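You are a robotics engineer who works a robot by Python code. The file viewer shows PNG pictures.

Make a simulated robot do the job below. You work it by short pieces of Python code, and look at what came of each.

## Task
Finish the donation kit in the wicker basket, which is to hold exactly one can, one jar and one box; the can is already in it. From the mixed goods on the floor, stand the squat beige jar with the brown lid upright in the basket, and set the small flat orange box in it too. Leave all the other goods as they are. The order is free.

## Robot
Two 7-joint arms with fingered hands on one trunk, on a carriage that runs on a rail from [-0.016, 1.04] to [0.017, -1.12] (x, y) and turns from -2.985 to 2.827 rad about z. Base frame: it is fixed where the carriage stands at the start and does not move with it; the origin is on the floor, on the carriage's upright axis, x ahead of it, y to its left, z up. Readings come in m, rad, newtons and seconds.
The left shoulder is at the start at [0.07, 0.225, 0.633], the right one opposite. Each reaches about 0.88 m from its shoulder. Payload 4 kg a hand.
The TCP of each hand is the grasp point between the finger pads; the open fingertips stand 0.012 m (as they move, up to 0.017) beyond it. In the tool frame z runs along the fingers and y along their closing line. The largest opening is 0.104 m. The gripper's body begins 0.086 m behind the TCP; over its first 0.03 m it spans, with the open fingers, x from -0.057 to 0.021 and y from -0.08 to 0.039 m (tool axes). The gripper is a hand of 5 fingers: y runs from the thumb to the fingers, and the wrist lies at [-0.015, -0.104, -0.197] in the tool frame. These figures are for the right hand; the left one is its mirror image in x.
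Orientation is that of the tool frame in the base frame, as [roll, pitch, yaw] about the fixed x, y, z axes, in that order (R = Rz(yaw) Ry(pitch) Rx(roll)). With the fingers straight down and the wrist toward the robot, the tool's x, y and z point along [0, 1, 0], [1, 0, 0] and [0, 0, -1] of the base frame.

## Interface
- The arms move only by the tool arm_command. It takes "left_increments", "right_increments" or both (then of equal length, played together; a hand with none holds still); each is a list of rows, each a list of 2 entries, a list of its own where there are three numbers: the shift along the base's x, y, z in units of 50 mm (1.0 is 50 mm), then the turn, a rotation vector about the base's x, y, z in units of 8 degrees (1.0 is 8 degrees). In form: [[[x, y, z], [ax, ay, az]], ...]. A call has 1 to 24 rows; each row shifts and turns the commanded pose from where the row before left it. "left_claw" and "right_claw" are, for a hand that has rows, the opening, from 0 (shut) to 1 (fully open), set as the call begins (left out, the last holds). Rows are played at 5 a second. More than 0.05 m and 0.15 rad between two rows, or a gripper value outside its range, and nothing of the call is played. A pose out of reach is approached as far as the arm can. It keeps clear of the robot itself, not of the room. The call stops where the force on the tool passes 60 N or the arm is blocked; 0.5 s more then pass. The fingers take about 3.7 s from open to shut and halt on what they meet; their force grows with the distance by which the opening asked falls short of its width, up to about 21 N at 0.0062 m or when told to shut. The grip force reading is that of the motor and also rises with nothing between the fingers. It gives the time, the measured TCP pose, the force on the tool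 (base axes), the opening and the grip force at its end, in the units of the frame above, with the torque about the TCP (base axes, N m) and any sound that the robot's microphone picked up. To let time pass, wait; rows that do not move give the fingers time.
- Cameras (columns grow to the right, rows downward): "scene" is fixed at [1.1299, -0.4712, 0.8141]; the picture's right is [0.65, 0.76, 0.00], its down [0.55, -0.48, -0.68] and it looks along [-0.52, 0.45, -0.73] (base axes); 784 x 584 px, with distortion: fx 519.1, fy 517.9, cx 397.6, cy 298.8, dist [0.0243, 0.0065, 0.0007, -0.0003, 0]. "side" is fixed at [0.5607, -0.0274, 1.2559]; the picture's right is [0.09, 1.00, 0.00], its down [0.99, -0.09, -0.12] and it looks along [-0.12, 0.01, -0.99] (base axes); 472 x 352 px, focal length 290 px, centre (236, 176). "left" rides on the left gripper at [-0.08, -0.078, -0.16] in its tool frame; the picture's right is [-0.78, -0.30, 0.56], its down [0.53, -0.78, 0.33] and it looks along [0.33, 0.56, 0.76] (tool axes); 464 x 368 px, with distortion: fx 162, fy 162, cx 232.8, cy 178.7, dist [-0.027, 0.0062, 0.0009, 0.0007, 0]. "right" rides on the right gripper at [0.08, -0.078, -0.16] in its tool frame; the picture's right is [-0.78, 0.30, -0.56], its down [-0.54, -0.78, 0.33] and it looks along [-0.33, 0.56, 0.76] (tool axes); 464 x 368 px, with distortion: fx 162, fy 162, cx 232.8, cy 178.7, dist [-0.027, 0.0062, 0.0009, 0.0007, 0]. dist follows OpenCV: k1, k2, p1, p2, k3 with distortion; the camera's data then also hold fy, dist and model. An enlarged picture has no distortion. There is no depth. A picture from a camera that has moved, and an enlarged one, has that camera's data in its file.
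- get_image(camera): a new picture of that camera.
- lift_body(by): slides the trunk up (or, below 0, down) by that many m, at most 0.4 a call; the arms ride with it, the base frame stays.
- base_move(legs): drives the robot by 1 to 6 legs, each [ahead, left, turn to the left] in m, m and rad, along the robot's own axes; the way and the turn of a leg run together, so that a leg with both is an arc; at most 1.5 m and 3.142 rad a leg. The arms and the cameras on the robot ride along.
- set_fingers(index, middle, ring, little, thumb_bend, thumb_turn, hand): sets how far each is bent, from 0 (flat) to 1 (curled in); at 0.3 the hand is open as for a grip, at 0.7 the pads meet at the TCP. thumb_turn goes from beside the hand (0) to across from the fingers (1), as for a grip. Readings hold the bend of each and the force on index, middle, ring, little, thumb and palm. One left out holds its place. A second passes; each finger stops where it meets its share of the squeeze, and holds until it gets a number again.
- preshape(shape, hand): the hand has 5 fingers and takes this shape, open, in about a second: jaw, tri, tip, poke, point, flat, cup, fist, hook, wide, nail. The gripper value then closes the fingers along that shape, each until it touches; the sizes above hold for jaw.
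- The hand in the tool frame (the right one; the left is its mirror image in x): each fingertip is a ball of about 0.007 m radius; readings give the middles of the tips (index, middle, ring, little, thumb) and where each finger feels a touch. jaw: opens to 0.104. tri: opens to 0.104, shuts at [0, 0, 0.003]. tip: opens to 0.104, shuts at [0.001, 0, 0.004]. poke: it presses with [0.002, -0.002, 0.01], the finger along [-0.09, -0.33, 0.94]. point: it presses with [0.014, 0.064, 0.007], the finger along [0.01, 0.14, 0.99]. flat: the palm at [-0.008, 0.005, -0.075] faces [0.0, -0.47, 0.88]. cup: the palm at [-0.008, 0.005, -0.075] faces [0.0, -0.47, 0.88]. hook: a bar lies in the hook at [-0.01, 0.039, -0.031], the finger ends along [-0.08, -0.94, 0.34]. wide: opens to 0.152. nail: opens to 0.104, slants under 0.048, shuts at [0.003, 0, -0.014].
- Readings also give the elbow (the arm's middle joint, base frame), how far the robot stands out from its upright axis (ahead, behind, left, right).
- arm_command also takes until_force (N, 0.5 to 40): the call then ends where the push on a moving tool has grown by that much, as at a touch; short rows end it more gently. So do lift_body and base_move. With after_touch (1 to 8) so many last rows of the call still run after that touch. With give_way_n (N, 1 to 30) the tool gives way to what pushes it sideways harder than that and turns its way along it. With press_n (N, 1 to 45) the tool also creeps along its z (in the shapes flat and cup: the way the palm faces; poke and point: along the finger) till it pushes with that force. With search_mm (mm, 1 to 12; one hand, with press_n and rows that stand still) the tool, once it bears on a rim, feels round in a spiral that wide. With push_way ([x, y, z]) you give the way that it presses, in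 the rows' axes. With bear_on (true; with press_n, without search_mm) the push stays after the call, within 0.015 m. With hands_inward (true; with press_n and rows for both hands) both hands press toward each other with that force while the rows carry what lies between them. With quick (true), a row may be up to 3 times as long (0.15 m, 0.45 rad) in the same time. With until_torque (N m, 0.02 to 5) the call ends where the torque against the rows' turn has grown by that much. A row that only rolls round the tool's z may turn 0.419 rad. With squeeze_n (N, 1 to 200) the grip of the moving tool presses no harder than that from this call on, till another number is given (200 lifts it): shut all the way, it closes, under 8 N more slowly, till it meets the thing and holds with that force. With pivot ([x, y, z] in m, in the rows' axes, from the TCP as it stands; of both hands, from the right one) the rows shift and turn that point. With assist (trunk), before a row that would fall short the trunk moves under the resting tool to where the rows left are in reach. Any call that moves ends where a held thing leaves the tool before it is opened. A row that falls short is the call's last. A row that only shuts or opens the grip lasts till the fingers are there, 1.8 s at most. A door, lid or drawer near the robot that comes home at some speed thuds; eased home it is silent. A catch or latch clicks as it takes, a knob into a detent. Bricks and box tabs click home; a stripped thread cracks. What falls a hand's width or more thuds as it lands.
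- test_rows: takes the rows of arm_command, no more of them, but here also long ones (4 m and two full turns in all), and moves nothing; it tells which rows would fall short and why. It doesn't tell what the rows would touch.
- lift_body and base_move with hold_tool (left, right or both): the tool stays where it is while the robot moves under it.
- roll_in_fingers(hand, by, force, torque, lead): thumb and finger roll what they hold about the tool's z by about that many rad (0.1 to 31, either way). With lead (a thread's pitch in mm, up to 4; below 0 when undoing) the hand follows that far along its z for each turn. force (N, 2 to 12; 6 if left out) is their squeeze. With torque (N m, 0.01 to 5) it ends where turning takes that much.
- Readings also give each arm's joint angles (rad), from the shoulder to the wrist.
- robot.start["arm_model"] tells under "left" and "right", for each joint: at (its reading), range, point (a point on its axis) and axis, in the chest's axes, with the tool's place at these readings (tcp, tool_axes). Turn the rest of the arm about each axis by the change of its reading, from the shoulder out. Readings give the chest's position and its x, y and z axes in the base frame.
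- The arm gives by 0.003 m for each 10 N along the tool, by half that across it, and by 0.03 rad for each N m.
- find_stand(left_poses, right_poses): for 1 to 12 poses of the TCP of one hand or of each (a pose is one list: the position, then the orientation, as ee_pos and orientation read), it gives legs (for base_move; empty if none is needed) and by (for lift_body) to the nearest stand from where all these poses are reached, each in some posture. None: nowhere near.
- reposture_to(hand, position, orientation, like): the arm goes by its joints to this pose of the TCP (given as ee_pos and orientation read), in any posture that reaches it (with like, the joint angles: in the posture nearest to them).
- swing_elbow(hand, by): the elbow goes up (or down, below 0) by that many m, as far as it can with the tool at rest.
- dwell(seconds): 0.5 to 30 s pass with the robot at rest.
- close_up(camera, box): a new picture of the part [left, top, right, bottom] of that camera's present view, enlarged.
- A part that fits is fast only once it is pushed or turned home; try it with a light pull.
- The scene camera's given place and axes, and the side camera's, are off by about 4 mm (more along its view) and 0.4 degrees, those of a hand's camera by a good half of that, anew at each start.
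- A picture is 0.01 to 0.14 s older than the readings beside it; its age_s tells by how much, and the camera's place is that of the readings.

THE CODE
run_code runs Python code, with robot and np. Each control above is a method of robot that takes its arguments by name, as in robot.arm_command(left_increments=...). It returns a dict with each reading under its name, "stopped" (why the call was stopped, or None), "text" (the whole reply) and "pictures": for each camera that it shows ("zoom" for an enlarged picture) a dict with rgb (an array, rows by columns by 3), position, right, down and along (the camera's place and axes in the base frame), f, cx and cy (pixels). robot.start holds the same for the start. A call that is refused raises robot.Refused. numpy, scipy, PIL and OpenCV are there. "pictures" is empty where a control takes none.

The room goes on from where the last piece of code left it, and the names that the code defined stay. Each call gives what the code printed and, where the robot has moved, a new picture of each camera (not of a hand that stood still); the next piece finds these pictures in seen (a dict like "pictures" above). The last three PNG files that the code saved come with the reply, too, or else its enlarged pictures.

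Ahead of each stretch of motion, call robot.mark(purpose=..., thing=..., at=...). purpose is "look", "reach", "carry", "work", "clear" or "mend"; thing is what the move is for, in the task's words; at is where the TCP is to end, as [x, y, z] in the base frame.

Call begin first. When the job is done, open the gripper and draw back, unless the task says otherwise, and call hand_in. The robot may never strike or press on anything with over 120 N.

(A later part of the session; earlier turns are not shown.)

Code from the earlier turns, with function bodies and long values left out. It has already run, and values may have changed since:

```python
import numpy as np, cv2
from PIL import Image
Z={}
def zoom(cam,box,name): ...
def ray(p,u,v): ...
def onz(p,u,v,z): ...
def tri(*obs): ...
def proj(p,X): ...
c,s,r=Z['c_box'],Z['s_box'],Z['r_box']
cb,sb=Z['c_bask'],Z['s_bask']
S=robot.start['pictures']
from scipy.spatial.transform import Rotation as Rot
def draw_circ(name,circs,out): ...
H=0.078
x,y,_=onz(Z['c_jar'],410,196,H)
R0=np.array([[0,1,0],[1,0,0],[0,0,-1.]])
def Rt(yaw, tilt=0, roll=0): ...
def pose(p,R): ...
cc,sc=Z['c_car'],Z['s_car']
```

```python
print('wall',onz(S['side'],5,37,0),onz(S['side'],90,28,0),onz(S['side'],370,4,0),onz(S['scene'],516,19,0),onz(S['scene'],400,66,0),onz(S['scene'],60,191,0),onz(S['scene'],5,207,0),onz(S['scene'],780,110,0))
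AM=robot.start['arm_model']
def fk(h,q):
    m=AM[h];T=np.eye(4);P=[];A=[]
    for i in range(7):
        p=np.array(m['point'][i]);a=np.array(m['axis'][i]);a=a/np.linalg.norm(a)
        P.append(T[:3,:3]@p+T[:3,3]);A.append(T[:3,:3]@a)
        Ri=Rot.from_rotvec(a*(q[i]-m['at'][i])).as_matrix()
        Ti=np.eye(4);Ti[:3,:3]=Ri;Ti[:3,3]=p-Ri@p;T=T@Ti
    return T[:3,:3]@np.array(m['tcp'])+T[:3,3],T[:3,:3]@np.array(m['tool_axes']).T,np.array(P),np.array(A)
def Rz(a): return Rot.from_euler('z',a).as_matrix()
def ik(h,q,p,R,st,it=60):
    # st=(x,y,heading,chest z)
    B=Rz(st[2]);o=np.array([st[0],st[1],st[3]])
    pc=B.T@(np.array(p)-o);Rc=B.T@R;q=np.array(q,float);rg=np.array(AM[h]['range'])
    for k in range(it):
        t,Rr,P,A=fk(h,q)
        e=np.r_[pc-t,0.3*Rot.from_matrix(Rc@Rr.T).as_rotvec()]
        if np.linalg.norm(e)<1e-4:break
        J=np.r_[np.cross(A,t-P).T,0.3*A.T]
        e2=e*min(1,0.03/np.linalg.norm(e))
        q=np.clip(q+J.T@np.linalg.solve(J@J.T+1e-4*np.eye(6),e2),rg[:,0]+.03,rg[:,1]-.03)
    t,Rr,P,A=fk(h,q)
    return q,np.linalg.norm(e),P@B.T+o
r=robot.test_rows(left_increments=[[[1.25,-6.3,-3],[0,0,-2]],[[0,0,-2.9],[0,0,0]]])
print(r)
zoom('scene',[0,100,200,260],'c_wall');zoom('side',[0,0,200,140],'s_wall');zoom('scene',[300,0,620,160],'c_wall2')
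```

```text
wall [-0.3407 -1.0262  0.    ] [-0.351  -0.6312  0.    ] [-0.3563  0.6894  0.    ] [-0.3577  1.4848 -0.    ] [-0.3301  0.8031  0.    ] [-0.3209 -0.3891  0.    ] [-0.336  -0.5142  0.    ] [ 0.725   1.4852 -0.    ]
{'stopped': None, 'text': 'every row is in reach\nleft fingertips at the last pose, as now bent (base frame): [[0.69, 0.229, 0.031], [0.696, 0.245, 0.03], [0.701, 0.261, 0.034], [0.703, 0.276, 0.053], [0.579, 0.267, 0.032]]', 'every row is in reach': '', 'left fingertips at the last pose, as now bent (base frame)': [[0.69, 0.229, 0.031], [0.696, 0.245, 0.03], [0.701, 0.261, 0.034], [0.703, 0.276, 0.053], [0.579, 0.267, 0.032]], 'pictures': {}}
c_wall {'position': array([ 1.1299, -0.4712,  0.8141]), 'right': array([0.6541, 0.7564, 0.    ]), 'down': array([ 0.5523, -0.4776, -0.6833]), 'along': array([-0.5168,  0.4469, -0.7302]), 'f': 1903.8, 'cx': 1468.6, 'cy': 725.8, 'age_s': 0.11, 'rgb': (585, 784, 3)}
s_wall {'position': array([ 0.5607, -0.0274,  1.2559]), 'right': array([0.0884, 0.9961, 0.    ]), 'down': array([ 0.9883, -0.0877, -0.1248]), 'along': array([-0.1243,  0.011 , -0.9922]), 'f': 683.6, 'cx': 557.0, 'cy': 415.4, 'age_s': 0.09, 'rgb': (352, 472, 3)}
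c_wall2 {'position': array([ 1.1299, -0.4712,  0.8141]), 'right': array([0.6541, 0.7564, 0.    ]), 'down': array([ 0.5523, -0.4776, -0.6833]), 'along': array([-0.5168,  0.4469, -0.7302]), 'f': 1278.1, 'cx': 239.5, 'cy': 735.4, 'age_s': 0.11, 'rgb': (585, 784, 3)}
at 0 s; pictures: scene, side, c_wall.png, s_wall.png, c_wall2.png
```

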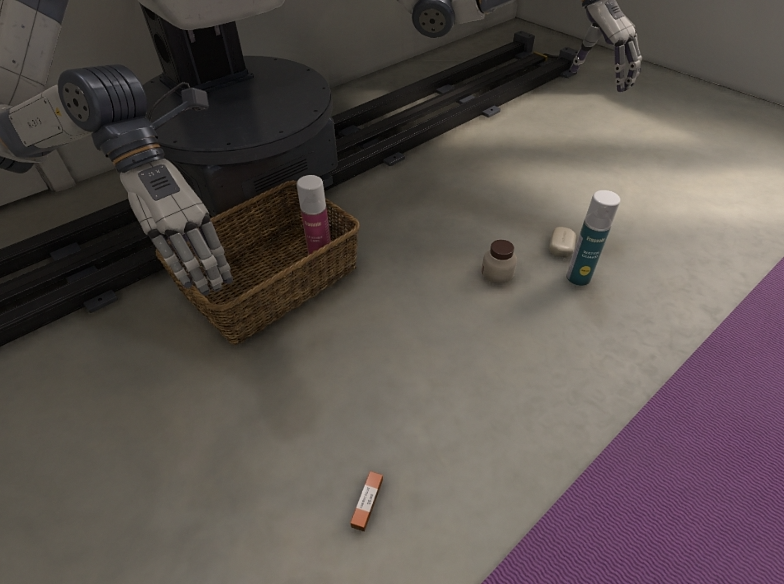

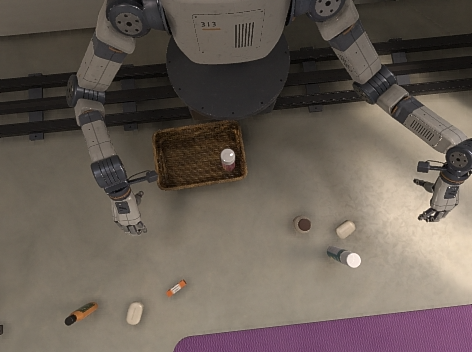

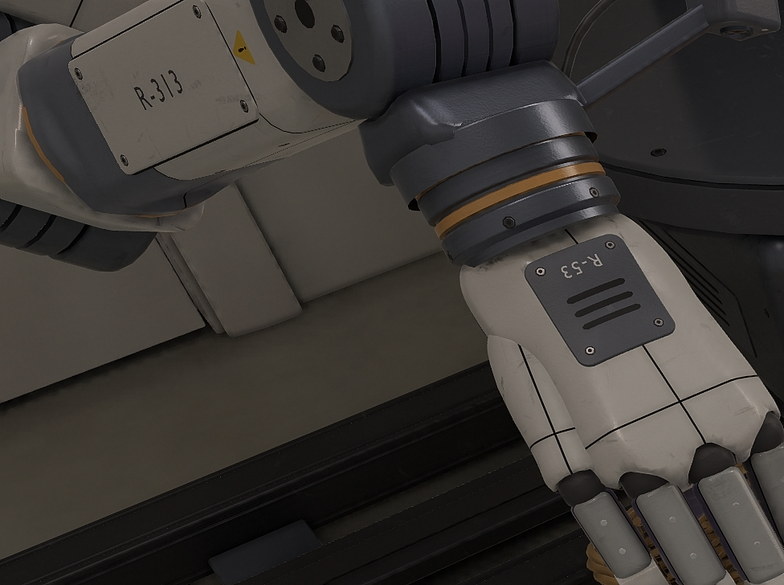

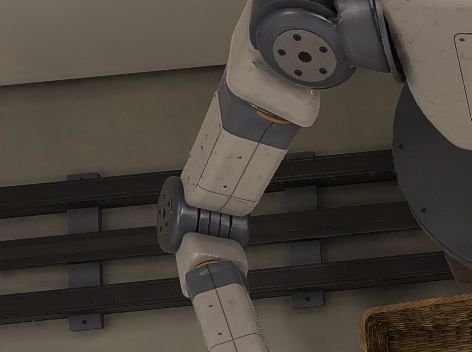

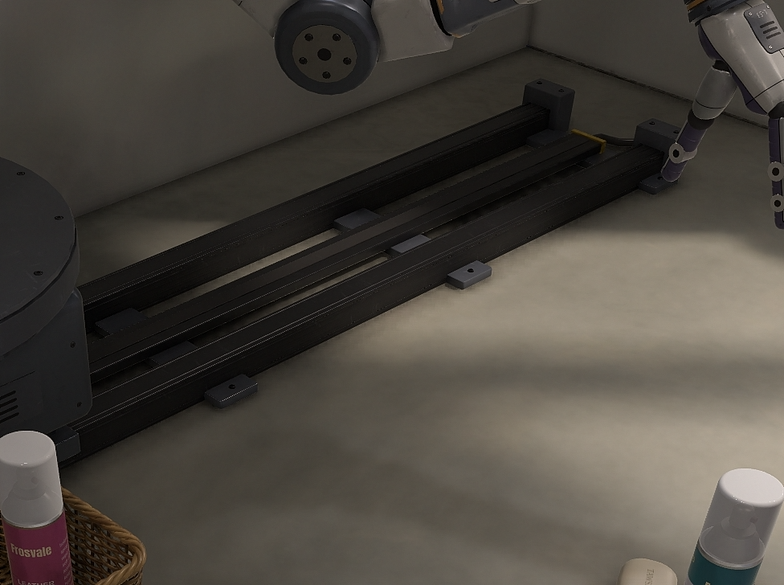

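```python
from scipy.spatial.transform import Slerp
from scipy.interpolate import PchipInterpolator
def path(wps,step=0.04,astep=0.11,n=None,ease=True):
    # wps: list of (p,R); smooth curve through them; returns poses after the first
    P=np.array([w[0] for w in wps],float);Rs=[Rot.from_matrix(w[1]) for w in wps]
    rv=np.array([(r*Rs[0].inv()).as_rotvec() for r in Rs])
    d=np.maximum(np.linalg.norm(np.diff(P,axis=0),axis=1)/step,np.linalg.norm(np.diff(rv,axis=0),axis=1)/astep)
    s=np.r_[0,np.cumsum(d)]
    f=PchipInterpolator(s,np.c_[P,rv])
    ss=np.linspace(0,s[-1],600);X=f(ss)
    L=np.r_[0,np.cumsum(np.maximum(np.linalg.norm(np.diff(X[:,:3],axis=0),axis=1)/step,np.linalg.norm(np.diff(X[:,3:],axis=0),axis=1)/astep))]
    if n is None:n=int(np.ceil(L[-1]+(1.6 if ease else 0)))
    w=np.ones(n)
    if ease and n>=5:w[0]=.45;w[1]=.8;w[-2]=.75;w[-1]=.4
    u=np.cumsum(w)/w.sum()*L[-1]
    Y=f(np.interp(u,L,ss))
    return [(y[:3],(Rot.from_rotvec(y[3:])*Rs[0]).as_matrix()) for y in Y]
def rows(p0,poses):
    out=[];p,R=p0
    for q,Q in poses:
        out.append([(np.subtract(q,p)/.05).tolist(),(Rot.from_matrix(Q@R.T).as_rotvec()/np.radians(8)).tolist()]);p,R=q,Q
    return out
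def cur(r,h): return np.array(r[h+'_ee_pos']),Rot.from_euler('xyz',r[h+'_orientation']).as_matrix()
def dcyl(X,c,rad,z0,z1):
    dr=np.linalg.norm(X[:,:2]-c,axis=1)-rad;dz=np.maximum(X[:,2]-z1,z0-X[:,2])
    return np.where((dr<0)&(dz<0),np.maximum(dr,dz),np.hypot(np.maximum(dr,0),np.maximum(dz,0)))
def spheres(h,P,p,R):
    m=1 if h=='right' else -1
    L=[(P[1]+(P[3]-P[1])*t,.06) for t in np.linspace(.3,1,6)]+[(P[3],.07)]+[(P[3]+(P[5]-P[3])*t,.05) for t in np.linspace(0,1,9)]+[(P[5],.06)]
    for x,rr in [((-.015,-.071,-.153),.045),((-.015,-.04,-.11),.04),((-.017,.01,-.09),.04),((.08,-.078,-.16),.025),((0,-.055,0),.012),((0,-.05,-.05),.02),((-.017,.055,-.04),.035),((0,.06,0),.012),((-.04,.06,0),.012)]:
        L.append((p+R@(np.array(x)*[m,1,1]),rr))
    return np.array([l[0] for l in L]),np.array([l[1] for l in L])
def sim(h,q,poses,st,show=True):
    out=[]
    for p,R in poses:
        q,e,P=ik(h,q,p,R,st);X,rr=spheres(h,P,np.array(p),R)
        a=(dcyl(X,[.355,-.036],.026,0,.222)-rr).min();b=(dcyl(X,[.764,.369],.027,0,.22)-rr).min();d=(dcyl(X,st[:2],.228,.05,.26)-rr).min()
        out.append((e,a,b,d))
        if show:print(np.round(p,3),'e%.3f'%e,'q',q.round(2),'el',P[3].round(2),'can %.3f teal %.3f disc %.3f'%(a,b,d))
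    return q,np.array(out)
st0=(0,0,0,.60)
L0=cur(robot.start,'left');qL=robot.start['left_joint angles']
J=np.array([.635,.248,.033])
A=path([L0,(J+[-.01,.03,.17],Rt(-18)),(J+[0,0,.085],Rt(-20)),(J,Rt(-20))])
q,_=sim('left',qL,A,st0);print()
D=np.array([.335,-.21,.042])
Bp=path([(J,Rt(-20)),(J+[-.01,-.02,.1],Rt(-22)),([.55,0,.22],Rt(-35)),([.44,-.17,.23],Rt(-45)),(D+[0,0,.14],Rt(-50)),(D,Rt(-50))])
q,_=sim('left',q,Bp,st0)
print(robot.test_rows(left_increments=rows(L0,A[1::2]+[A[-1]]+Bp[1::2]+[Bp[-1]]))['text'])
```

```text
[0.575 0.548 0.327] e0.000 q [ 0.51  0.66  0.34  1.4   0.68 -1.51 -0.39] el [0.22 0.44 0.38] can 0.418 teal 0.209 disc 0.201
[0.58  0.519 0.325] e0.000 q [ 0.5   0.62  0.31  1.46  0.67 -1.53 -0.36] el [0.22 0.43 0.37] can 0.410 teal 0.184 disc 0.193
[0.586 0.482 0.32 ] e0.000 q [ 0.49  0.58  0.27  1.52  0.65 -1.54 -0.33] el [0.22 0.42 0.36] can 0.396 teal 0.154 disc 0.182
[0.592 0.445 0.312] e0.000 q [ 0.48  0.53  0.23  1.56  0.63 -1.53 -0.3 ] el [0.22 0.4  0.35] can 0.380 teal 0.128 disc 0.171
[0.598 0.41  0.3  ] e0.000 q [ 0.47  0.48  0.18  1.59  0.6  -1.52 -0.29] el [0.22 0.39 0.34] can 0.363 teal 0.104 disc 0.160
[0.604 0.376 0.284] e0.000 q [ 0.46  0.44  0.13  1.61  0.58 -1.49 -0.28] el [0.22 0.37 0.33] can 0.347 teal 0.085 disc 0.148
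[0.61  0.344 0.265] e0.000 q [ 0.45  0.39  0.08  1.6   0.55 -1.45 -0.28] el [0.22 0.36 0.33] can 0.331 teal 0.063 disc 0.133
[0.616 0.315 0.243] e0.000 q [ 0.44  0.34  0.03  1.57  0.52 -1.4  -0.28] el [0.22 0.34 0.32] can 0.315 teal 0.051 disc 0.118
[0.622 0.289 0.216] e0.000 q [ 0.43  0.3  -0.01  1.52  0.49 -1.33 -0.3 ] el [0.22 0.33 0.31] can 0.301 teal 0.055 disc 0.105
[0.628 0.267 0.186] e0.000 q [ 0.42  0.26 -0.04  1.45  0.47 -1.25 -0.32] el [0.22 0.31 0.31] can 0.282 teal 0.067 disc 0.093
[0.633 0.253 0.151] e0.000 q [ 0.42  0.23 -0.06  1.36  0.46 -1.16 -0.35] el [0.22 0.3  0.31] can 0.262 teal 0.077 disc 0.084
[0.635 0.248 0.114] e0.000 q [ 0.41  0.21 -0.08  1.25  0.46 -1.05 -0.4 ] el [0.22 0.3  0.3 ] can 0.250 teal 0.080 disc 0.077
[0.635 0.248 0.076] e0.000 q [ 0.41  0.2  -0.08  1.13  0.48 -0.94 -0.45] el [0.22 0.29 0.3 ] can 0.245 teal 0.080 disc 0.074
[0.635 0.248 0.048] e0.000 q [ 0.43  0.19 -0.08  1.03  0.5  -0.86 -0.5 ] el [0.23 0.29 0.3 ] can 0.245 teal 0.080 disc 0.074
[0.635 0.248 0.033] e0.000 q [ 0.44  0.18 -0.09  0.96  0.52 -0.81 -0.53] el [0.23 0.28 0.31] can 0.245 teal 0.080 disc 0.075

[0.634 0.247 0.051] e0.000 q [ 0.42  0.19 -0.09  1.04  0.5  -0.87 -0.5 ] el [0.23 0.29 0.3 ] can 0.244 teal 0.082 disc 0.073
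[0.632 0.244 0.082] e0.000 q [ 0.4   0.2  -0.09  1.17  0.48 -0.96 -0.44] el [0.22 0.29 0.3 ] can 0.241 teal 0.086 disc 0.072
[0.628 0.234 0.119] e0.000 q [ 0.39  0.2  -0.09  1.3   0.45 -1.08 -0.39] el [0.22 0.29 0.3 ] can 0.237 teal 0.098 disc 0.071
[0.619 0.213 0.151] e0.000 q [ 0.38  0.19 -0.11  1.43  0.43 -1.18 -0.34] el [0.21 0.29 0.3 ] can 0.227 teal 0.122 disc 0.066
[0.61  0.181 0.171] e0.000 q [ 0.38  0.16 -0.14  1.51  0.4  -1.24 -0.3 ] el [0.21 0.28 0.29] can 0.209 teal 0.156 disc 0.056
[0.6   0.147 0.186] e0.000 q [ 0.37  0.13 -0.19  1.58  0.36 -1.3  -0.27] el [0.21 0.26 0.29] can 0.190 teal 0.194 disc 0.045
[0.589 0.111 0.198] e0.000 q [ 0.37  0.08 -0.23  1.62  0.32 -1.34 -0.23] el [0.21 0.25 0.29] can 0.174 teal 0.233 disc 0.033
[0.578 0.075 0.207] e0.000 q [ 0.37  0.04 -0.29  1.66  0.28 -1.37 -0.2 ] el [0.21 0.23 0.29] can 0.160 teal 0.273 disc 0.020
[0.565 0.038 0.215] e0.000 q [ 0.37 -0.01 -0.34  1.68  0.24 -1.39 -0.18] el [0.21 0.21 0.29] can 0.151 teal 0.313 disc 0.008
[0.551 0.002 0.22 ] e0.000 q [ 0.36 -0.06 -0.4   1.69  0.2  -1.4  -0.15] el [0.21 0.2  0.29] can 0.128 teal 0.351 disc -0.005
[ 0.535 -0.033  0.223] e0.000 q [ 0.35 -0.11 -0.46  1.69  0.16 -1.41 -0.13] el [0.2  0.18 0.29] can 0.103 teal 0.390 disc -0.018
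[ 0.518 -0.068  0.225] e0.000 q [ 0.34 -0.15 -0.52  1.69  0.11 -1.42 -0.1 ] el [0.2  0.16 0.29] can 0.082 teal 0.429 disc -0.029
[ 0.498 -0.102  0.227] e0.000 q [ 0.32 -0.2  -0.58  1.68  0.07 -1.42 -0.08] el [0.19 0.15 0.29] can 0.068 teal 0.466 disc -0.036
[ 0.476 -0.134  0.229] e0.000 q [ 0.3  -0.25 -0.64  1.68  0.03 -1.42 -0.05] el [0.18 0.13 0.29] can 0.064 teal 0.503 disc -0.037
[ 0.45  -0.163  0.23 ] e0.000 q [ 0.27 -0.28 -0.71  1.68 -0.01 -1.42 -0.03] el [0.17 0.12 0.29] can 0.067 teal 0.537 disc -0.037
[ 0.416 -0.182  0.227] e0.000 q [ 0.21 -0.3  -0.78  1.71 -0.05 -1.42 -0.01] el [0.15 0.11 0.29] can 0.071 teal 0.563 disc -0.041
[ 0.381 -0.196  0.216] e0.000 q [ 0.15 -0.29 -0.86  1.74 -0.09 -1.4   0.01] el [0.13 0.11 0.28] can 0.081 teal 0.587 disc -0.046
[ 0.348 -0.206  0.199] e0.000 q [ 0.08 -0.27 -0.92  1.74 -0.13 -1.36  0.04] el [0.11 0.12 0.28] can 0.095 teal 0.608 disc -0.051
[ 0.335 -0.21   0.165] e0.000 q [ 0.04 -0.24 -0.95  1.69 -0.15 -1.27  0.05] el [0.1  0.13 0.27] can 0.084 teal 0.613 disc -0.055
[ 0.335 -0.21   0.126] e0.000 q [ 0.03 -0.22 -0.94  1.6  -0.14 -1.15  0.07] el [0.09 0.14 0.27] can 0.067 teal 0.608 disc -0.058
[ 0.335 -0.21   0.087] e0.000 q [ 0.03 -0.21 -0.94  1.49 -0.14 -1.03  0.08] el [0.09 0.14 0.27] can 0.047 teal 0.605 disc -0.059
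[ 0.335 -0.21   0.058] e0.000 q [ 0.04 -0.2  -0.94  1.4  -0.15 -0.94  0.09] el [0.09 0.14 0.27] can 0.033 teal 0.603 disc -0.059
[ 0.335 -0.21   0.042] e0.000 q [ 0.04 -0.21 -0.93  1.34 -0.15 -0.89  0.1 ] el [0.09 0.14 0.27] can 0.029 teal 0.602 disc -0.059
every row is in reach
left fingertips at the last pose, as now bent (base frame): [[0.368, -0.258, 0.04], [0.382, -0.248, 0.039], [0.396, -0.238, 0.043], [0.405, -0.226, 0.062], [0.298, -0.165, 0.041]]
at 0 s; pictures: scene, side
```

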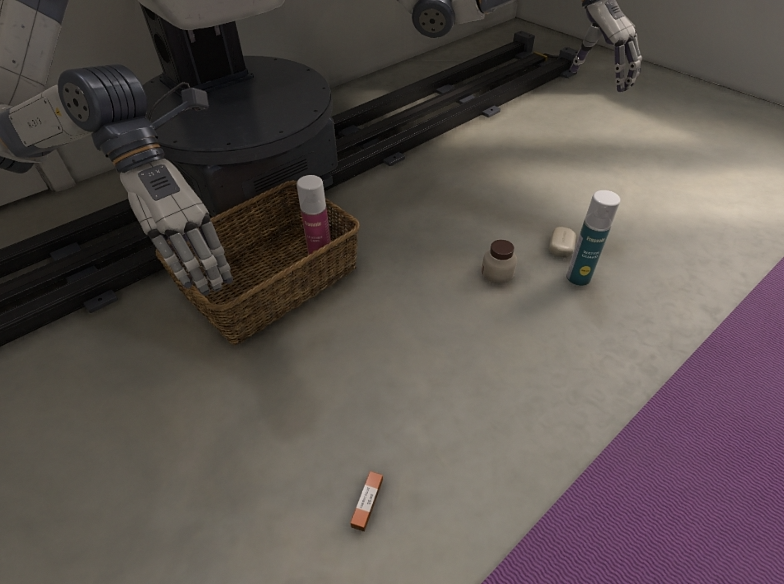

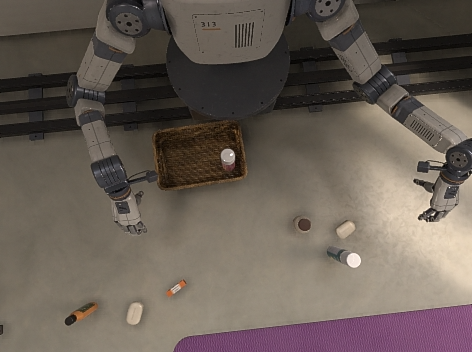

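```python
qR=np.array(robot.start['right_joint angles'])
def world(h,q,st):
    t,R,P,A=fk(h,q);B=Rz(st[2]);return B@t+[st[0],st[1],st[3]],B@R
BX=np.array([.853,-.293,.015])
stA=(0.004,-.25,.80,.51)
P0=world('right',qR,stA)
A=path([P0,(BX+[-.03,.02,.11],Rt(32)),(BX+[0,0,.04],Rt(31)),(BX,Rt(31))])
q,_=sim('right',qR,A,stA);print()
D=np.array([.345,-.215,.025])
Bp=path([(BX,Rt(31)),(BX+[-.015,0,.07],Rt(31)),([.6,-.26,.2],Rt(55)),([.43,-.23,.21],Rt(76)),(D+[0,0,.12],Rt(80)),(D,Rt(80))])
q,_=sim('right',q,Bp,stA);print()
U=path([(D,Rt(80)),(D+[0,0,.13],Rt(80)),(D+[.12,0,.2],Rt(60))])
q1,_=sim('right',q,U,stA);print()
D2=np.array([.325,-.135,.042])
for stB in [(0,.1,.8,.58),(0,.2,.8,.62),(0,.3,.8,.62),(0,.2,.5,.58),(0,.3,.5,.62),(0,.3,.3,.6)]:
    P1=world('right',q1,stB)
    A=path([P1,(J+[-.02,-.02,.16],Rt(35)),(J+[0,0,.085],Rt(35)),(J,Rt(35))])
    q,o=sim('right',q1,A,stB,False);qj=q
    Bp=path([(J,Rt(35)),(J+[-.01,-.02,.1],Rt(35)),([.55,0,.22],Rt(35)),([.44,-.14,.22],Rt(30)),(D2+[0,0,.14],Rt(25)),(D2,Rt(25))])
    q,o2=sim('right',q,Bp,stB,False)
    print(stB,P1[0],o[:,0].max().round(3),o[:,1:].min(0),o2[:,0].max().round(3),o2[:,1:].min(0),qj.round(2),q.round(2))
```

```text
[ 0.618 -0.102  0.197] e0.000 q [ 0.26  0.76 -0.15  1.97  0.61 -1.4   0.4 ] el [ 0.44 -0.46  0.27] can 0.168 teal 0.392 disc 0.127
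[ 0.64  -0.121  0.196] e0.000 q [ 0.23  0.79 -0.1   1.93  0.65 -1.37  0.37] el [ 0.44 -0.47  0.28] can 0.188 teal 0.409 disc 0.131
[ 0.667 -0.145  0.193] e0.000 q [ 0.2   0.83 -0.05  1.87  0.69 -1.32  0.33] el [ 0.44 -0.48  0.29] can 0.213 teal 0.431 disc 0.135
[ 0.695 -0.169  0.188] e0.000 q [ 0.18  0.86  0.    1.8   0.72 -1.28  0.29] el [ 0.44 -0.49  0.29] can 0.240 teal 0.455 disc 0.139
[ 0.722 -0.193  0.181] e0.000 q [ 0.17  0.88  0.04  1.71  0.75 -1.23  0.24] el [ 0.44 -0.5   0.3 ] can 0.267 teal 0.480 disc 0.141
[ 0.749 -0.215  0.171] e0.000 q [ 0.17  0.89  0.06  1.62  0.78 -1.18  0.18] el [ 0.44 -0.5   0.3 ] can 0.294 teal 0.505 disc 0.144
[ 0.776 -0.237  0.159] e0.000 q [ 0.18  0.9   0.07  1.5   0.81 -1.12  0.11] el [ 0.45 -0.5   0.31] can 0.322 teal 0.531 disc 0.145
[ 0.802 -0.257  0.142] e0.000 q [ 0.22  0.9   0.06  1.37  0.84 -1.06  0.03] el [ 0.45 -0.5   0.31] can 0.349 teal 0.556 disc 0.146
[ 0.826 -0.275  0.122] e0.000 q [ 0.28  0.88  0.04  1.22  0.86 -1.   -0.07] el [ 0.46 -0.48  0.31] can 0.345 teal 0.570 disc 0.146
[ 0.844 -0.287  0.092] e0.000 q [ 0.34  0.85  0.02  1.05  0.89 -0.92 -0.17] el [ 0.46 -0.47  0.31] can 0.337 teal 0.578 disc 0.145
[ 0.853 -0.293  0.057] e0.000 q [ 0.4   0.81 -0.01  0.89  0.91 -0.84 -0.28] el [ 0.47 -0.45  0.3 ] can 0.326 teal 0.582 disc 0.142
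[ 0.853 -0.293  0.03 ] e0.000 q [ 0.43  0.77 -0.02  0.79  0.92 -0.78 -0.36] el [ 0.47 -0.44  0.3 ] can 0.318 teal 0.582 disc 0.139
[ 0.853 -0.293  0.015] e0.000 q [ 0.45  0.75 -0.02  0.72  0.94 -0.75 -0.41] el [ 0.47 -0.43  0.3 ] can 0.312 teal 0.582 disc 0.138

[ 0.851 -0.293  0.032] e0.000 q [ 0.42  0.78 -0.01  0.81  0.92 -0.79 -0.34] el [ 0.47 -0.44  0.3 ] can 0.320 teal 0.582 disc 0.139
[ 0.846 -0.293  0.063] e0.000 q [ 0.35  0.82  0.    0.96  0.9  -0.86 -0.23] el [ 0.46 -0.46  0.3 ] can 0.331 teal 0.582 disc 0.141
[ 0.83  -0.293  0.098] e0.000 q [ 0.26  0.88  0.05  1.15  0.89 -0.94 -0.12] el [ 0.45 -0.49  0.31] can 0.345 teal 0.584 disc 0.145
[ 0.802 -0.29   0.125] e0.000 q [ 0.13  0.93  0.11  1.34  0.91 -1.   -0.04] el [ 0.44 -0.51  0.31] can 0.357 teal 0.588 disc 0.148
[ 0.77  -0.286  0.146] e0.000 q [ 0.    0.96  0.18  1.51  0.94 -1.04  0.01] el [ 0.43 -0.54  0.32] can 0.341 teal 0.576 disc 0.150
[ 0.735 -0.281  0.163] e0.000 q [-0.12  0.98  0.27  1.66  0.97 -1.08  0.03] el [ 0.42 -0.56  0.32] can 0.320 teal 0.566 disc 0.152
[ 0.699 -0.275  0.177] e0.000 q [-0.24  0.98  0.36  1.8   1.   -1.11  0.04] el [ 0.4  -0.57  0.33] can 0.301 teal 0.557 disc 0.152
[ 0.663 -0.27   0.188] e0.000 q [-0.33  0.96  0.43  1.93  1.02 -1.14  0.03] el [ 0.39 -0.59  0.33] can 0.284 teal 0.549 disc 0.151
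[ 0.625 -0.264  0.196] e0.000 q [-0.41  0.93  0.49  2.05  1.04 -1.17  0.02] el [ 0.37 -0.6   0.32] can 0.270 teal 0.545 disc 0.148
[ 0.587 -0.258  0.201] e0.000 q [-0.48  0.9   0.53  2.16  1.05 -1.2  -0.  ] el [ 0.36 -0.6   0.32] can 0.258 teal 0.544 disc 0.146
[ 0.549 -0.251  0.205] e0.000 q [-0.54  0.88  0.55  2.26  1.07 -1.21 -0.03] el [ 0.34 -0.61  0.32] can 0.233 teal 0.544 disc 0.143
[ 0.511 -0.245  0.207] e0.000 q [-0.59  0.86  0.56  2.36  1.08 -1.22 -0.06] el [ 0.33 -0.62  0.32] can 0.194 teal 0.548 disc 0.142
[ 0.472 -0.238  0.209] e0.000 q [-0.63  0.84  0.54  2.45  1.08 -1.23 -0.08] el [ 0.32 -0.62  0.32] can 0.157 teal 0.555 disc 0.141
[ 0.434 -0.231  0.21 ] e0.029 q [-0.66  0.82  0.51  2.48  1.04 -1.23 -0.07] el [ 0.31 -0.62  0.32] can 0.124 teal 0.566 disc 0.129
[ 0.397 -0.224  0.201] e0.070 q [-0.71  0.77  0.43  2.48  0.94 -1.22 -0.06] el [ 0.29 -0.63  0.32] can 0.096 teal 0.578 disc 0.099
[ 0.366 -0.219  0.179] e0.090 q [-0.76  0.71  0.29  2.48  0.78 -1.18 -0.07] el [ 0.26 -0.63  0.31] can 0.076 teal 0.591 disc 0.065
[ 0.345 -0.215  0.147] e0.072 q [-0.77  0.65  0.15  2.48  0.64 -1.11 -0.11] el [ 0.24 -0.63  0.3 ] can 0.068 teal 0.600 disc 0.027
[ 0.345 -0.215  0.109] e0.015 q [-0.77  0.61  0.07  2.48  0.59 -1.02 -0.17] el [ 0.23 -0.62  0.3 ] can 0.068 teal 0.600 disc -0.001
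[ 0.345 -0.215  0.07 ] e0.000 q [-0.76  0.58  0.01  2.4   0.55 -0.92 -0.23] el [ 0.22 -0.62  0.29] can 0.068 teal 0.600 disc -0.003
[ 0.345 -0.215  0.041] e0.000 q [-0.75  0.56 -0.03  2.31  0.54 -0.85 -0.27] el [ 0.22 -0.61  0.29] can 0.068 teal 0.600 disc -0.003
[ 0.345 -0.215  0.025] e0.000 q [-0.74  0.56 -0.06  2.27  0.54 -0.81 -0.29] el [ 0.22 -0.61  0.28] can 0.068 teal 0.600 disc -0.003

[ 0.345 -0.215  0.042] e0.000 q [-0.75  0.57 -0.03  2.32  0.54 -0.85 -0.27] el [ 0.22 -0.61  0.29] can 0.068 teal 0.600 disc -0.003
[ 0.345 -0.215  0.072] e0.000 q [-0.76  0.59  0.01  2.41  0.55 -0.93 -0.23] el [ 0.22 -0.62  0.29] can 0.068 teal 0.600 disc -0.003
[ 0.345 -0.215  0.109] e0.016 q [-0.77  0.61  0.07  2.48  0.59 -1.02 -0.17] el [ 0.23 -0.62  0.3 ] can 0.068 teal 0.600 disc -0.001
[ 0.345 -0.215  0.147] e0.072 q [-0.77  0.65  0.15  2.48  0.64 -1.11 -0.11] el [ 0.24 -0.63  0.3 ] can 0.068 teal 0.600 disc 0.027
[ 0.358 -0.215  0.18 ] e0.104 q [-0.75  0.68  0.26  2.48  0.72 -1.2  -0.04] el [ 0.26 -0.63  0.31] can 0.072 teal 0.592 disc 0.062
[ 0.389 -0.215  0.201] e0.093 q [-0.67  0.72  0.35  2.48  0.8  -1.28  0.06] el [ 0.28 -0.62  0.3 ] can 0.088 teal 0.575 disc 0.092
[ 0.424 -0.215  0.215] e0.067 q [-0.56  0.75  0.39  2.48  0.84 -1.34  0.14] el [ 0.3  -0.6   0.29] can 0.115 teal 0.558 disc 0.120
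[ 0.451 -0.215  0.222] e0.043 q [-0.49  0.78  0.4   2.48  0.85 -1.38  0.2 ] el [ 0.32 -0.6   0.29] can 0.138 teal 0.547 disc 0.126
[ 0.465 -0.215  0.225] e0.029 q [-0.46  0.79  0.41  2.48  0.85 -1.39  0.23] el [ 0.33 -0.59  0.29] can 0.151 teal 0.542 disc 0.127

(0, 0.1, 0.8, 0.58) [0.4759 0.1258 0.2808] 0.0 [-0.0091  0.0652  0.1023] 0.011 [-0.0054  0.0662  0.0214] [ 0.13  0.48 -0.23  1.42  0.25 -0.86  0.43] [-0.97 -0.33  0.83  2.01  1.14 -0.7  -1.  ]
(0, 0.2, 0.8, 0.62) [0.4759 0.2258 0.3208] 0.0 [0.0285 0.0652 0.1044] 0.0 [0.0311 0.0662 0.0683] [-0.08  0.49 -0.01  1.41  0.39 -0.7   0.18] [-0.88 -0.2   1.03  1.65  1.46 -0.81 -1.35]
(0, 0.3, 0.8, 0.62) [0.4759 0.3258 0.3208] 0.0 [0.0584 0.0652 0.1128] 0.0 [0.0341 0.0662 0.081 ] [-0.27  0.51  0.22  1.44  0.65 -0.66 -0.12] [-0.87 -0.03  1.18  1.34  1.64 -0.96 -1.56]
(0, 0.2, 0.5, 0.58) [0.4623 0.084  0.2808] 0.0 [-0.0077  0.0652  0.1013] 0.0 [-0.0058  0.0662  0.0734] [ 0.27  0.43 -0.4   1.35  0.38 -0.82  0.2 ] [-0.94  0.06  0.73  1.9   1.21 -0.75 -0.98]
(0, 0.3, 0.5, 0.62) [0.4623 0.184  0.3208] 0.0 [0.0477 0.0652 0.1161] 0.0 [0.0341 0.0662 0.1124] [ 0.11  0.5  -0.22  1.29  0.58 -0.69 -0.08] [-0.86  0.19  0.84  1.51  1.53 -0.82 -1.34]
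(0, 0.3, 0.3, 0.6) [0.43   0.0945 0.3008] 0.0 [0.0356 0.0652 0.1066] 0.0 [0.0341 0.0662 0.1108] [ 0.34  0.4  -0.45  1.2   0.56 -0.74 -0.1 ] [-0.83  0.39  0.63  1.64  1.41 -0.76 -1.12]
at 0 s; pictures: none, as the robot has not moved
```

```python
zoom('side',[182,102,222,132],'s_c1'); zoom('side',[245,95,285,125],'s_c2'); zoom('scene',[180,110,345,225],'c_c3')
```

```text
s_c1 {'position': array([ 0.5607, -0.0274,  1.2559]), 'right': array([0.0884, 0.9961, 0.    ]), 'down': array([ 0.9883, -0.0877, -0.1248]), 'along': array([-0.1243,  0.011 , -0.9922]), 'f': 3398.5, 'cx': 634.9, 'cy': 868.3, 'age_s': 0.09, 'rgb': (352, 472, 3)}
s_c2 {'position': array([ 0.5607, -0.0274,  1.2559]), 'right': array([0.0884, 0.9961, 0.    ]), 'down': array([ 0.9883, -0.0877, -0.1248]), 'along': array([-0.1243,  0.011 , -0.9922]), 'f': 3398.5, 'cx': -104.3, 'cy': 950.4, 'age_s': 0.09, 'rgb': (352, 472, 3)}
c_c3 {'position': array([ 1.1299, -0.4712,  0.8141]), 'right': array([0.6541, 0.7564, 0.    ]), 'down': array([ 0.5523, -0.4776, -0.6833]), 'along': array([-0.5168,  0.4469, -0.7302]), 'f': 2480.8, 'cx': 1034.5, 'cy': 919.3, 'age_s': 0.11, 'rgb': (585, 784, 3)}
at 0 s; pictures: s_c1.png, s_c2.png, c_c3.png
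```

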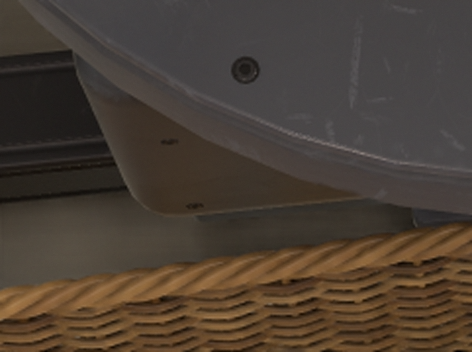

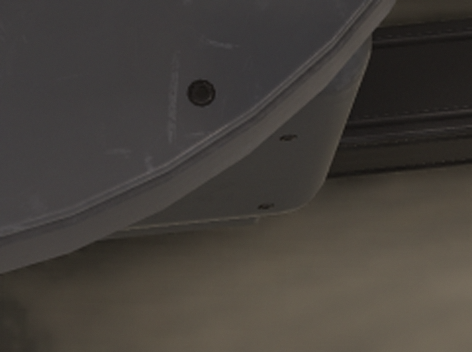

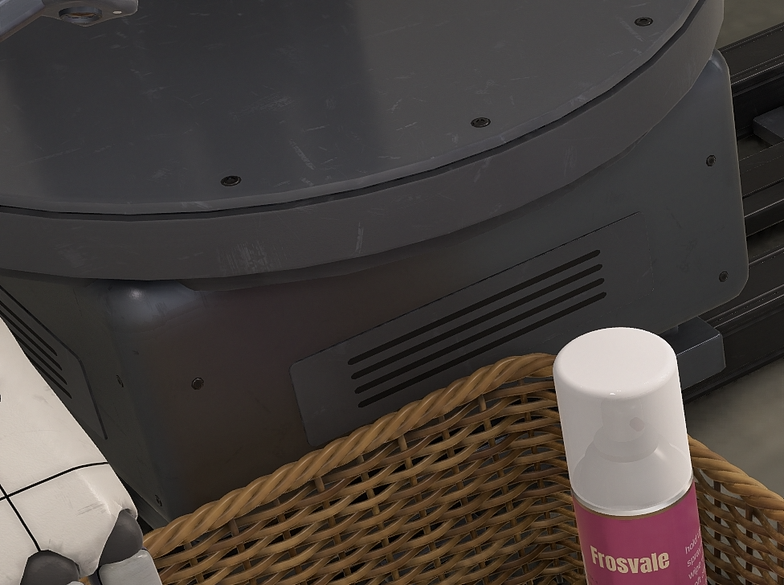

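```python
def ang(a,b): d=b-a; return np.arctan2(-d[0],d[1])
print(tri((Z['s_c2'],266,206),(Z['c_c3'],724,276)),tri((Z['s_c2'],289,137),(Z['c_c3'],711,160)),tri((Z['s_c1'],169,141),(Z['c_c3'],197,383)))
print('low screws',ang(onz(Z['s_c1'],195,206,.09),onz(Z['s_c2'],266,206,.09)))
print('up screws',ang(onz(Z['s_c1'],169,141,.18),onz(Z['s_c2'],289,137,.18)))
print('disc',ang(onz(Z['s_c1'],245,69,.257),onz(Z['s_c2'],201,93,.257)))
print('rail',ang(onz(Z['s_c1'],0,202,.0),onz(Z['s_c2'],471,163,0)))
```

```text
(array([0.1657, 0.1425, 0.0976]), [0.0042, 0.0042]) (array([0.1653, 0.1427, 0.1641]), [0.0039, 0.0039]) (array([ 0.1693, -0.1448,  0.1635]), [0.004, 0.004])
low screws 0.015977557416562583
up screws 0.015089672306981865
disc -0.0018259031857041038
rail 0.01476994670241846
at 0 s; pictures: none, as the robot has not moved
```

```python
def rep(r,h='right'):
    print('stopped',r['stopped'])
    for k in ['ee_pos','orientation','force','wrist_torque','width','gripper_force','finger forces','fingertips','joint angles','elbow']: print(' ',k,r.get(h+'_'+k))
    for k in r:
        if not k.startswith(('left_','right_')) and k not in('text','pictures','stopped','chest axes'): print(' ',k,r[k])
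robot.mark(purpose='reach',thing='small flat orange box',at=[.853,-.293,.015])
r=robot.base_move(legs=[[0.003,-0.2,0],[0,0,0.8]]); rep(r)
if not r['stopped']:
    r=robot.lift_body(by=-0.11); rep(r)
```

```text
stopped None
  ee_pos [0.6056, -0.0405, 0.3196]
  orientation [-3.141, 0.004, 2.365]
  force [-0.7, -0.4, 0.6]
  wrist_torque [0.0, 0.0, -0.02]
  width 0.1038
  gripper_force 0.1
  finger forces [0.0, 0.0, 0.0, 0.0, 0.0, 0.0]
  fingertips [[0.006, 0.0582, 0.0037], [-0.0106, 0.0589, 0.0045], [-0.0281, 0.0591, 0.0002], [-0.0423, 0.0572, -0.0193], [-0.0004, -0.0592, 0.0019]]
  joint angles [0.272, 0.738, -0.182, 1.991, 0.59, -1.422, 0.412]
  elbow [0.4361, -0.3991, 0.3941]
  clock 3.5
  trunk travel left (down, up) [-0.128, 0.812]
  robot x, y, heading [-0.0006, -0.1952, 0.798]
  stands out [1.111, 0.893, 1.125, 0.904]
  chest position [0.0018, -0.1953, 0.6329]
stopped None
  ee_pos [0.6058, -0.0404, 0.2118]
  orientation [3.14, -0.001, 2.366]
  force [0.5, 0.3, -0.8]
  wrist_torque [0.01, -0.01, 0.01]
  width 0.1038
  gripper_force 0.0
  finger forces [0.0, 0.1, 0.0, 0.0, 0.0, 0.0]
  fingertips [[0.006, 0.0582, 0.0037], [-0.0106, 0.0589, 0.0045], [-0.0281, 0.0591, 0.0002], [-0.0423, 0.0572, -0.0193], [-0.0004, -0.0592, 0.0019]]
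  joint angles [0.274, 0.737, -0.182, 1.991, 0.59, -1.422, 0.412]
  elbow [0.4349, -0.4015, 0.2808]
  clock 5.5
  trunk travel left (down, up) [-0.018, 0.922]
  robot x, y, heading [-0.0006, -0.1952, 0.796]
  stands out [1.111, 0.893, 1.126, 0.904]
  chest position [0.0036, -0.1959, 0.5223]
at 6 s; pictures: scene, right, left, side
```

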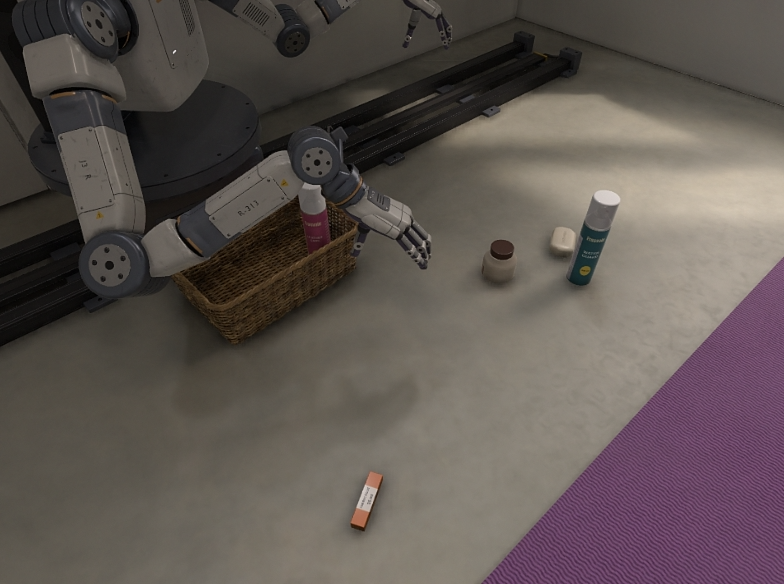

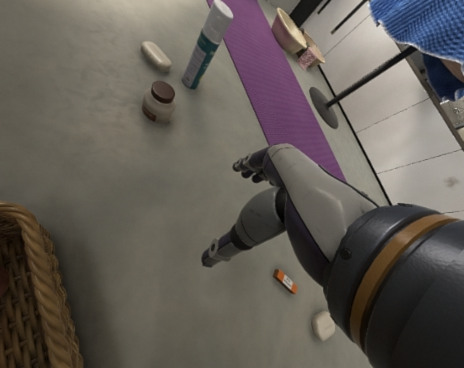

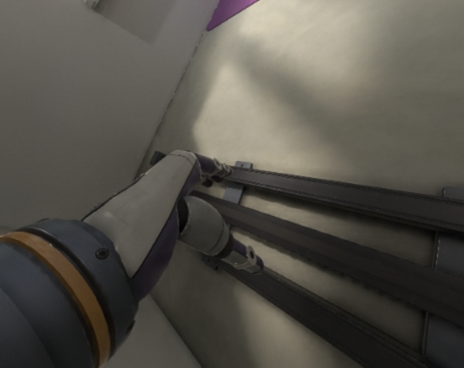

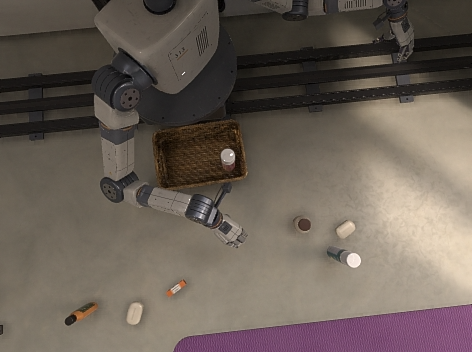

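```python
zoom('right',[125,72,195,132],'r_jar')
last=r
P0=cur(r,'right')
BX=np.array([.852,-.291,.015])
A=path([P0,(BX+[-.045,.045,.11],Rt(33)),(BX+[0,0,.045],Rt(31))])
t=robot.test_rows(right_increments=rows(P0,A+[(BX,Rt(31))]))['text'];print(t)
if t.startswith('every'):
    robot.mark(purpose='reach',thing='small flat orange box',at=BX.tolist())
    r=robot.arm_command(right_increments=rows(P0,A),right_claw=0.48); rep(r)
    print(A[-1][0])
    u,v=proj(r['pictures']['right'],[.853,-.293,.02])[0]
    zoom('right',[int(u-60),int(v-50),int(u+60),int(v+50)],'r_box2')
    zoom('scene',[290,400,460,540],'c_box2')
```

```text
r_jar {'position': array([ 0.4936, -0.0397,  0.3698]), 'right': array([ 0.7603, -0.3356,  0.5562]), 'down': array([-0.1662, -0.9282, -0.3328]), 'along': array([ 0.6279,  0.1606, -0.7616]), 'f': 973.2, 'cx': 677.2, 'cy': 655.8, 'age_s': 0.078, 'rgb': (374, 464, 3)}
every row is in reach
right fingertips at the last pose, as now bent (base frame): [[0.898, -0.256, 0.01], [0.908, -0.27, 0.009], [0.917, -0.284, 0.013], [0.923, -0.298, 0.032], [0.801, -0.321, 0.012]]
stopped None
  ee_pos [0.851, -0.2924, 0.0575]
  orientation [-3.138, 0.004, 2.11]
  force [-0.2, -0.5, 0.4]
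  wrist_torque [0.01, 0.0, 0.05]
  width 0.0491
  gripper_force 0.1
  finger forces [0.0, 0.1, 0.1, 0.0, 0.0, 0.1]
  fingertips [[0.0054, 0.0316, 0.004], [-0.0115, 0.032, 0.0041], [-0.027, 0.0324, 0.0001], [-0.0428, 0.0348, -0.0119], [0.0005, -0.0334, 0.0029]]
  joint angles [0.34, 0.843, 0.049, 0.831, 1.019, -0.813, -0.426]
  elbow [0.4572, -0.4145, 0.3151]
  clock 8.5
  right joints allow a turn about the tool's z of [1.745, -0.349]
  trunk travel left (down, up) [-0.018, 0.922]
  robot x, y, heading [-0.0006, -0.1952, 0.796]
  stands out [1.111, 0.893, 1.126, 0.904]
  chest position [0.0036, -0.1959, 0.5223]
[ 0.852 -0.291  0.06 ]
Traceback (most recent call last):
  File "code14", line 11, in <module>
    u,v=proj(r['pictures']['right'],[.853,-.293,.02])[0]
             ~~~~~~~~~~~~~^^^^^^^^^
KeyError: 'right'
at 8 s; pictures: scene, right, side, r_jar.png
```

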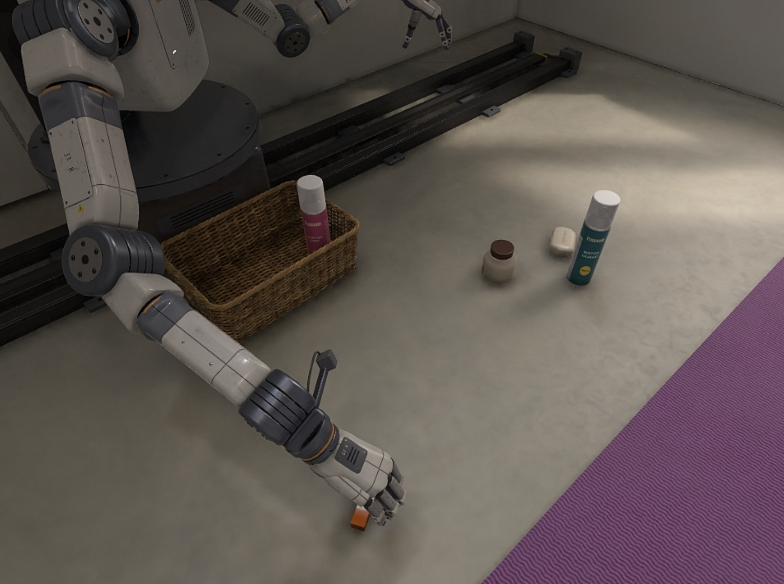

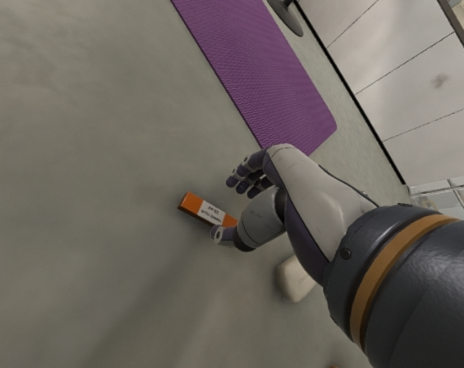

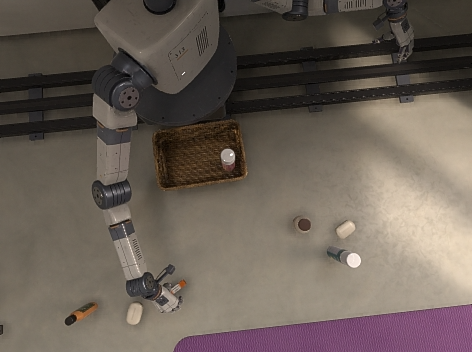

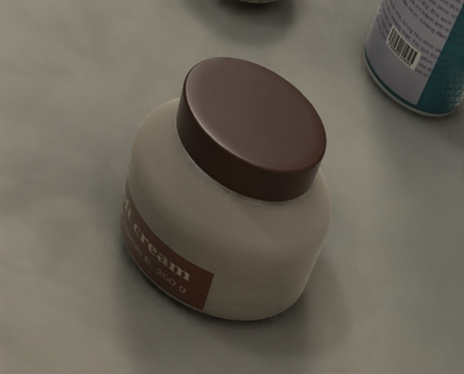

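```python
p=zoom('right',[165,160,275,250],'r_box2')
pc,Rc=cur(r,'right')
im=cv2.resize(p['rgb'],None,fx=2,fy=2,interpolation=cv2.INTER_CUBIC)
C=np.array([[.8225,-.2617,.017],[.841,-.2506,.017],[.885,-.323,.017],[.866,-.334,.017]])
cv2.polylines(im,[np.round(proj(p,C)*2).astype(np.int32)],True,(0,255,0),1)
for u,v in proj(p,np.array(r['right_fingertips'])@Rc.T+pc): cv2.circle(im,(int(2*u),int(2*v)),3,(255,0,0),-1)
Image.fromarray(im).save('o.png')
print(C.mean(0), onz(Z['r_jar'],255,115,.077))
```

```text
r_box2 {'position': array([ 0.7422, -0.2625,  0.2149]), 'right': array([ 0.6516, -0.5129,  0.5589]), 'down': array([-0.3924, -0.8584, -0.3304]), 'along': array([ 0.6492, -0.004 , -0.7606]), 'f': 667.6, 'cx': 285.7, 'cy': 77.5, 'age_s': 0.082, 'rgb': (374, 464, 3)}
[ 0.8536 -0.2923  0.017 ] [0.6334 0.2545 0.077 ]
at 8 s; pictures: r_box2.png, o.png
```

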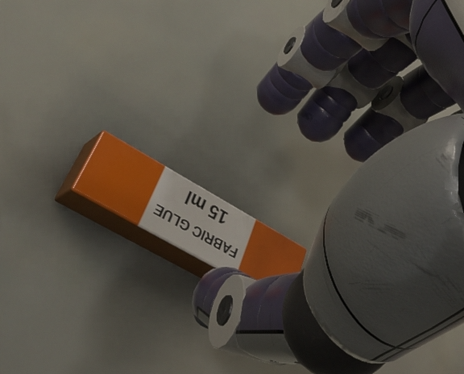

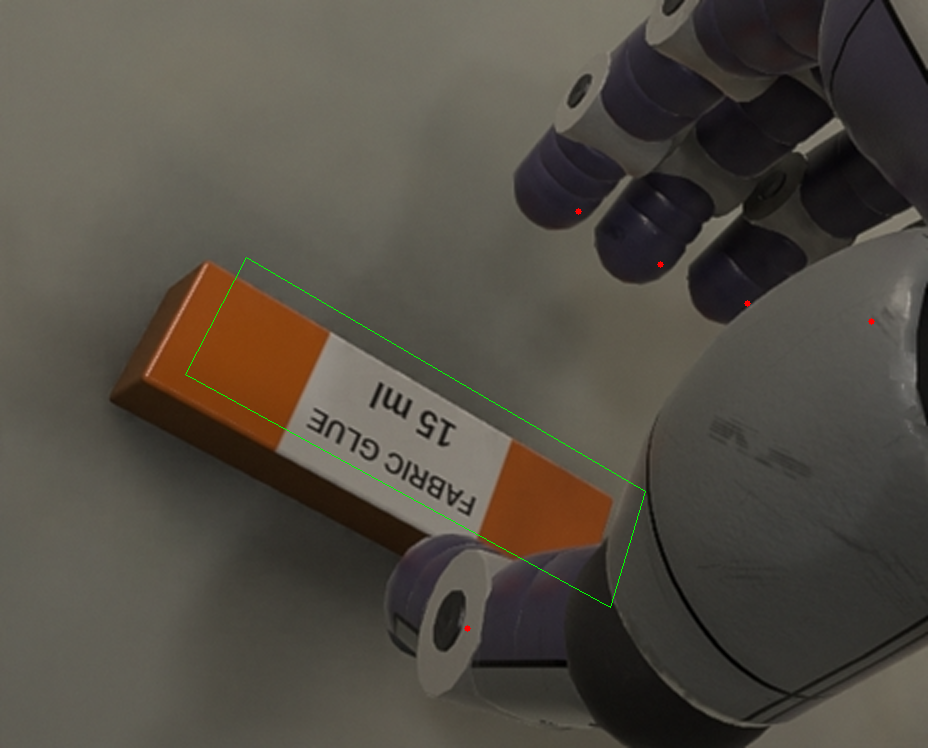

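```python
cs=np.array([onz(p,(u+20)/2,(v+21)/2,.017) for u,v in [(207,261),(146,379),(612,499)]]);ctr=(cs[1]+cs[2])/2;print(cs,ctr)
P0=cur(r,'right')
G=np.array([.8485,-.2925,.014])
d=G-P0[0]
A=[(P0[0]+d*[f1,f1,f2],Rt(31)) for f1,f2 in [(.7,.35),(1,.7),(1,.9),(1,1)]]
robot.mark(purpose='reach',thing='small flat orange box',at=G.tolist())
r=robot.arm_command(right_increments=rows(P0,A),until_force=4); rep(r)
ZR=[[0,0,0],[0,0,0]]
if not r['stopped']:
    r=robot.arm_command(right_increments=[ZR,ZR],right_claw=0.0,squeeze_n=10); rep(r)
p=zoom('right',[165,140,285,240],'r_box3')
```

```text
[[ 0.836  -0.2526  0.017 ]
 [ 0.818  -0.2637  0.017 ]
 [ 0.8792 -0.3253  0.017 ]] [ 0.8486 -0.2945  0.017 ]
stopped None
  ee_pos [0.8479, -0.2912, 0.0149]
  orientation [-3.14, 0.004, 2.11]
  force [0.5, -1.1, -0.6]
  wrist_torque [-0.01, -0.01, 0.0]
  width 0.0491
  gripper_force 0.2
  finger forces [0.0, 0.0, 0.1, 0.0, 0.0, 0.0]
  fingertips [[0.0054, 0.0316, 0.004], [-0.0115, 0.032, 0.0041], [-0.027, 0.0324, 0.0001], [-0.0428, 0.0348, -0.0119], [0.0005, -0.0334, 0.0029]]
  joint angles [0.407, 0.782, 0.04, 0.658, 1.052, -0.728, -0.574]
  elbow [0.4633, -0.395, 0.3096]
  clock 10.6
  right joints allow a turn about the tool's z of [1.571, -0.175]
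  trunk travel left (down, up) [-0.018, 0.922]
  robot x, y, heading [-0.0006, -0.1952, 0.796]
  stands out [1.111, 0.893, 1.126, 0.904]
  chest position [0.0036, -0.1959, 0.5223]
stopped None
  ee_pos [0.8479, -0.2912, 0.0148]
  orientation [-3.14, 0.005, 2.108]
  force [0.4, 0.2, 0.2]
  wrist_torque [0.0, -0.02, 0.01]
  width 0.0
  gripper_force 2.9
  finger forces [0.0, 0.0, 0.0, 0.0, 0.0, 0.0]
  fingertips [[0.0064, 0.0042, 0.0041], [-0.0108, 0.0026, 0.0029], [-0.0264, 0.0035, 0.0007], [-0.043, 0.0057, -0.0123], [-0.0004, -0.0066, 0.0033]]
  joint angles [0.407, 0.782, 0.04, 0.658, 1.052, -0.728, -0.572]
  elbow [0.4633, -0.395, 0.3096]
  clock 13.2
  right joints allow a turn about the tool's z of [1.571, -0.175]
  trunk travel left (down, up) [-0.018, 0.922]
  robot x, y, heading [-0.0006, -0.1952, 0.796]
  stands out [1.111, 0.893, 1.126, 0.904]
  chest position [0.0036, -0.1959, 0.5223]
r_box3 {'position': array([ 0.7408, -0.2639,  0.1739]), 'right': array([ 0.651 , -0.5122,  0.5601]), 'down': array([-0.3926, -0.8588, -0.329 ]), 'along': array([ 0.6496, -0.0057, -0.7603]), 'f': 601.3, 'cx': 261.5, 'cy': 144.7, 'age_s': 0.081, 'rgb': (374, 464, 3)}
at 13 s; pictures: scene, right, side, r_box3.png
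```

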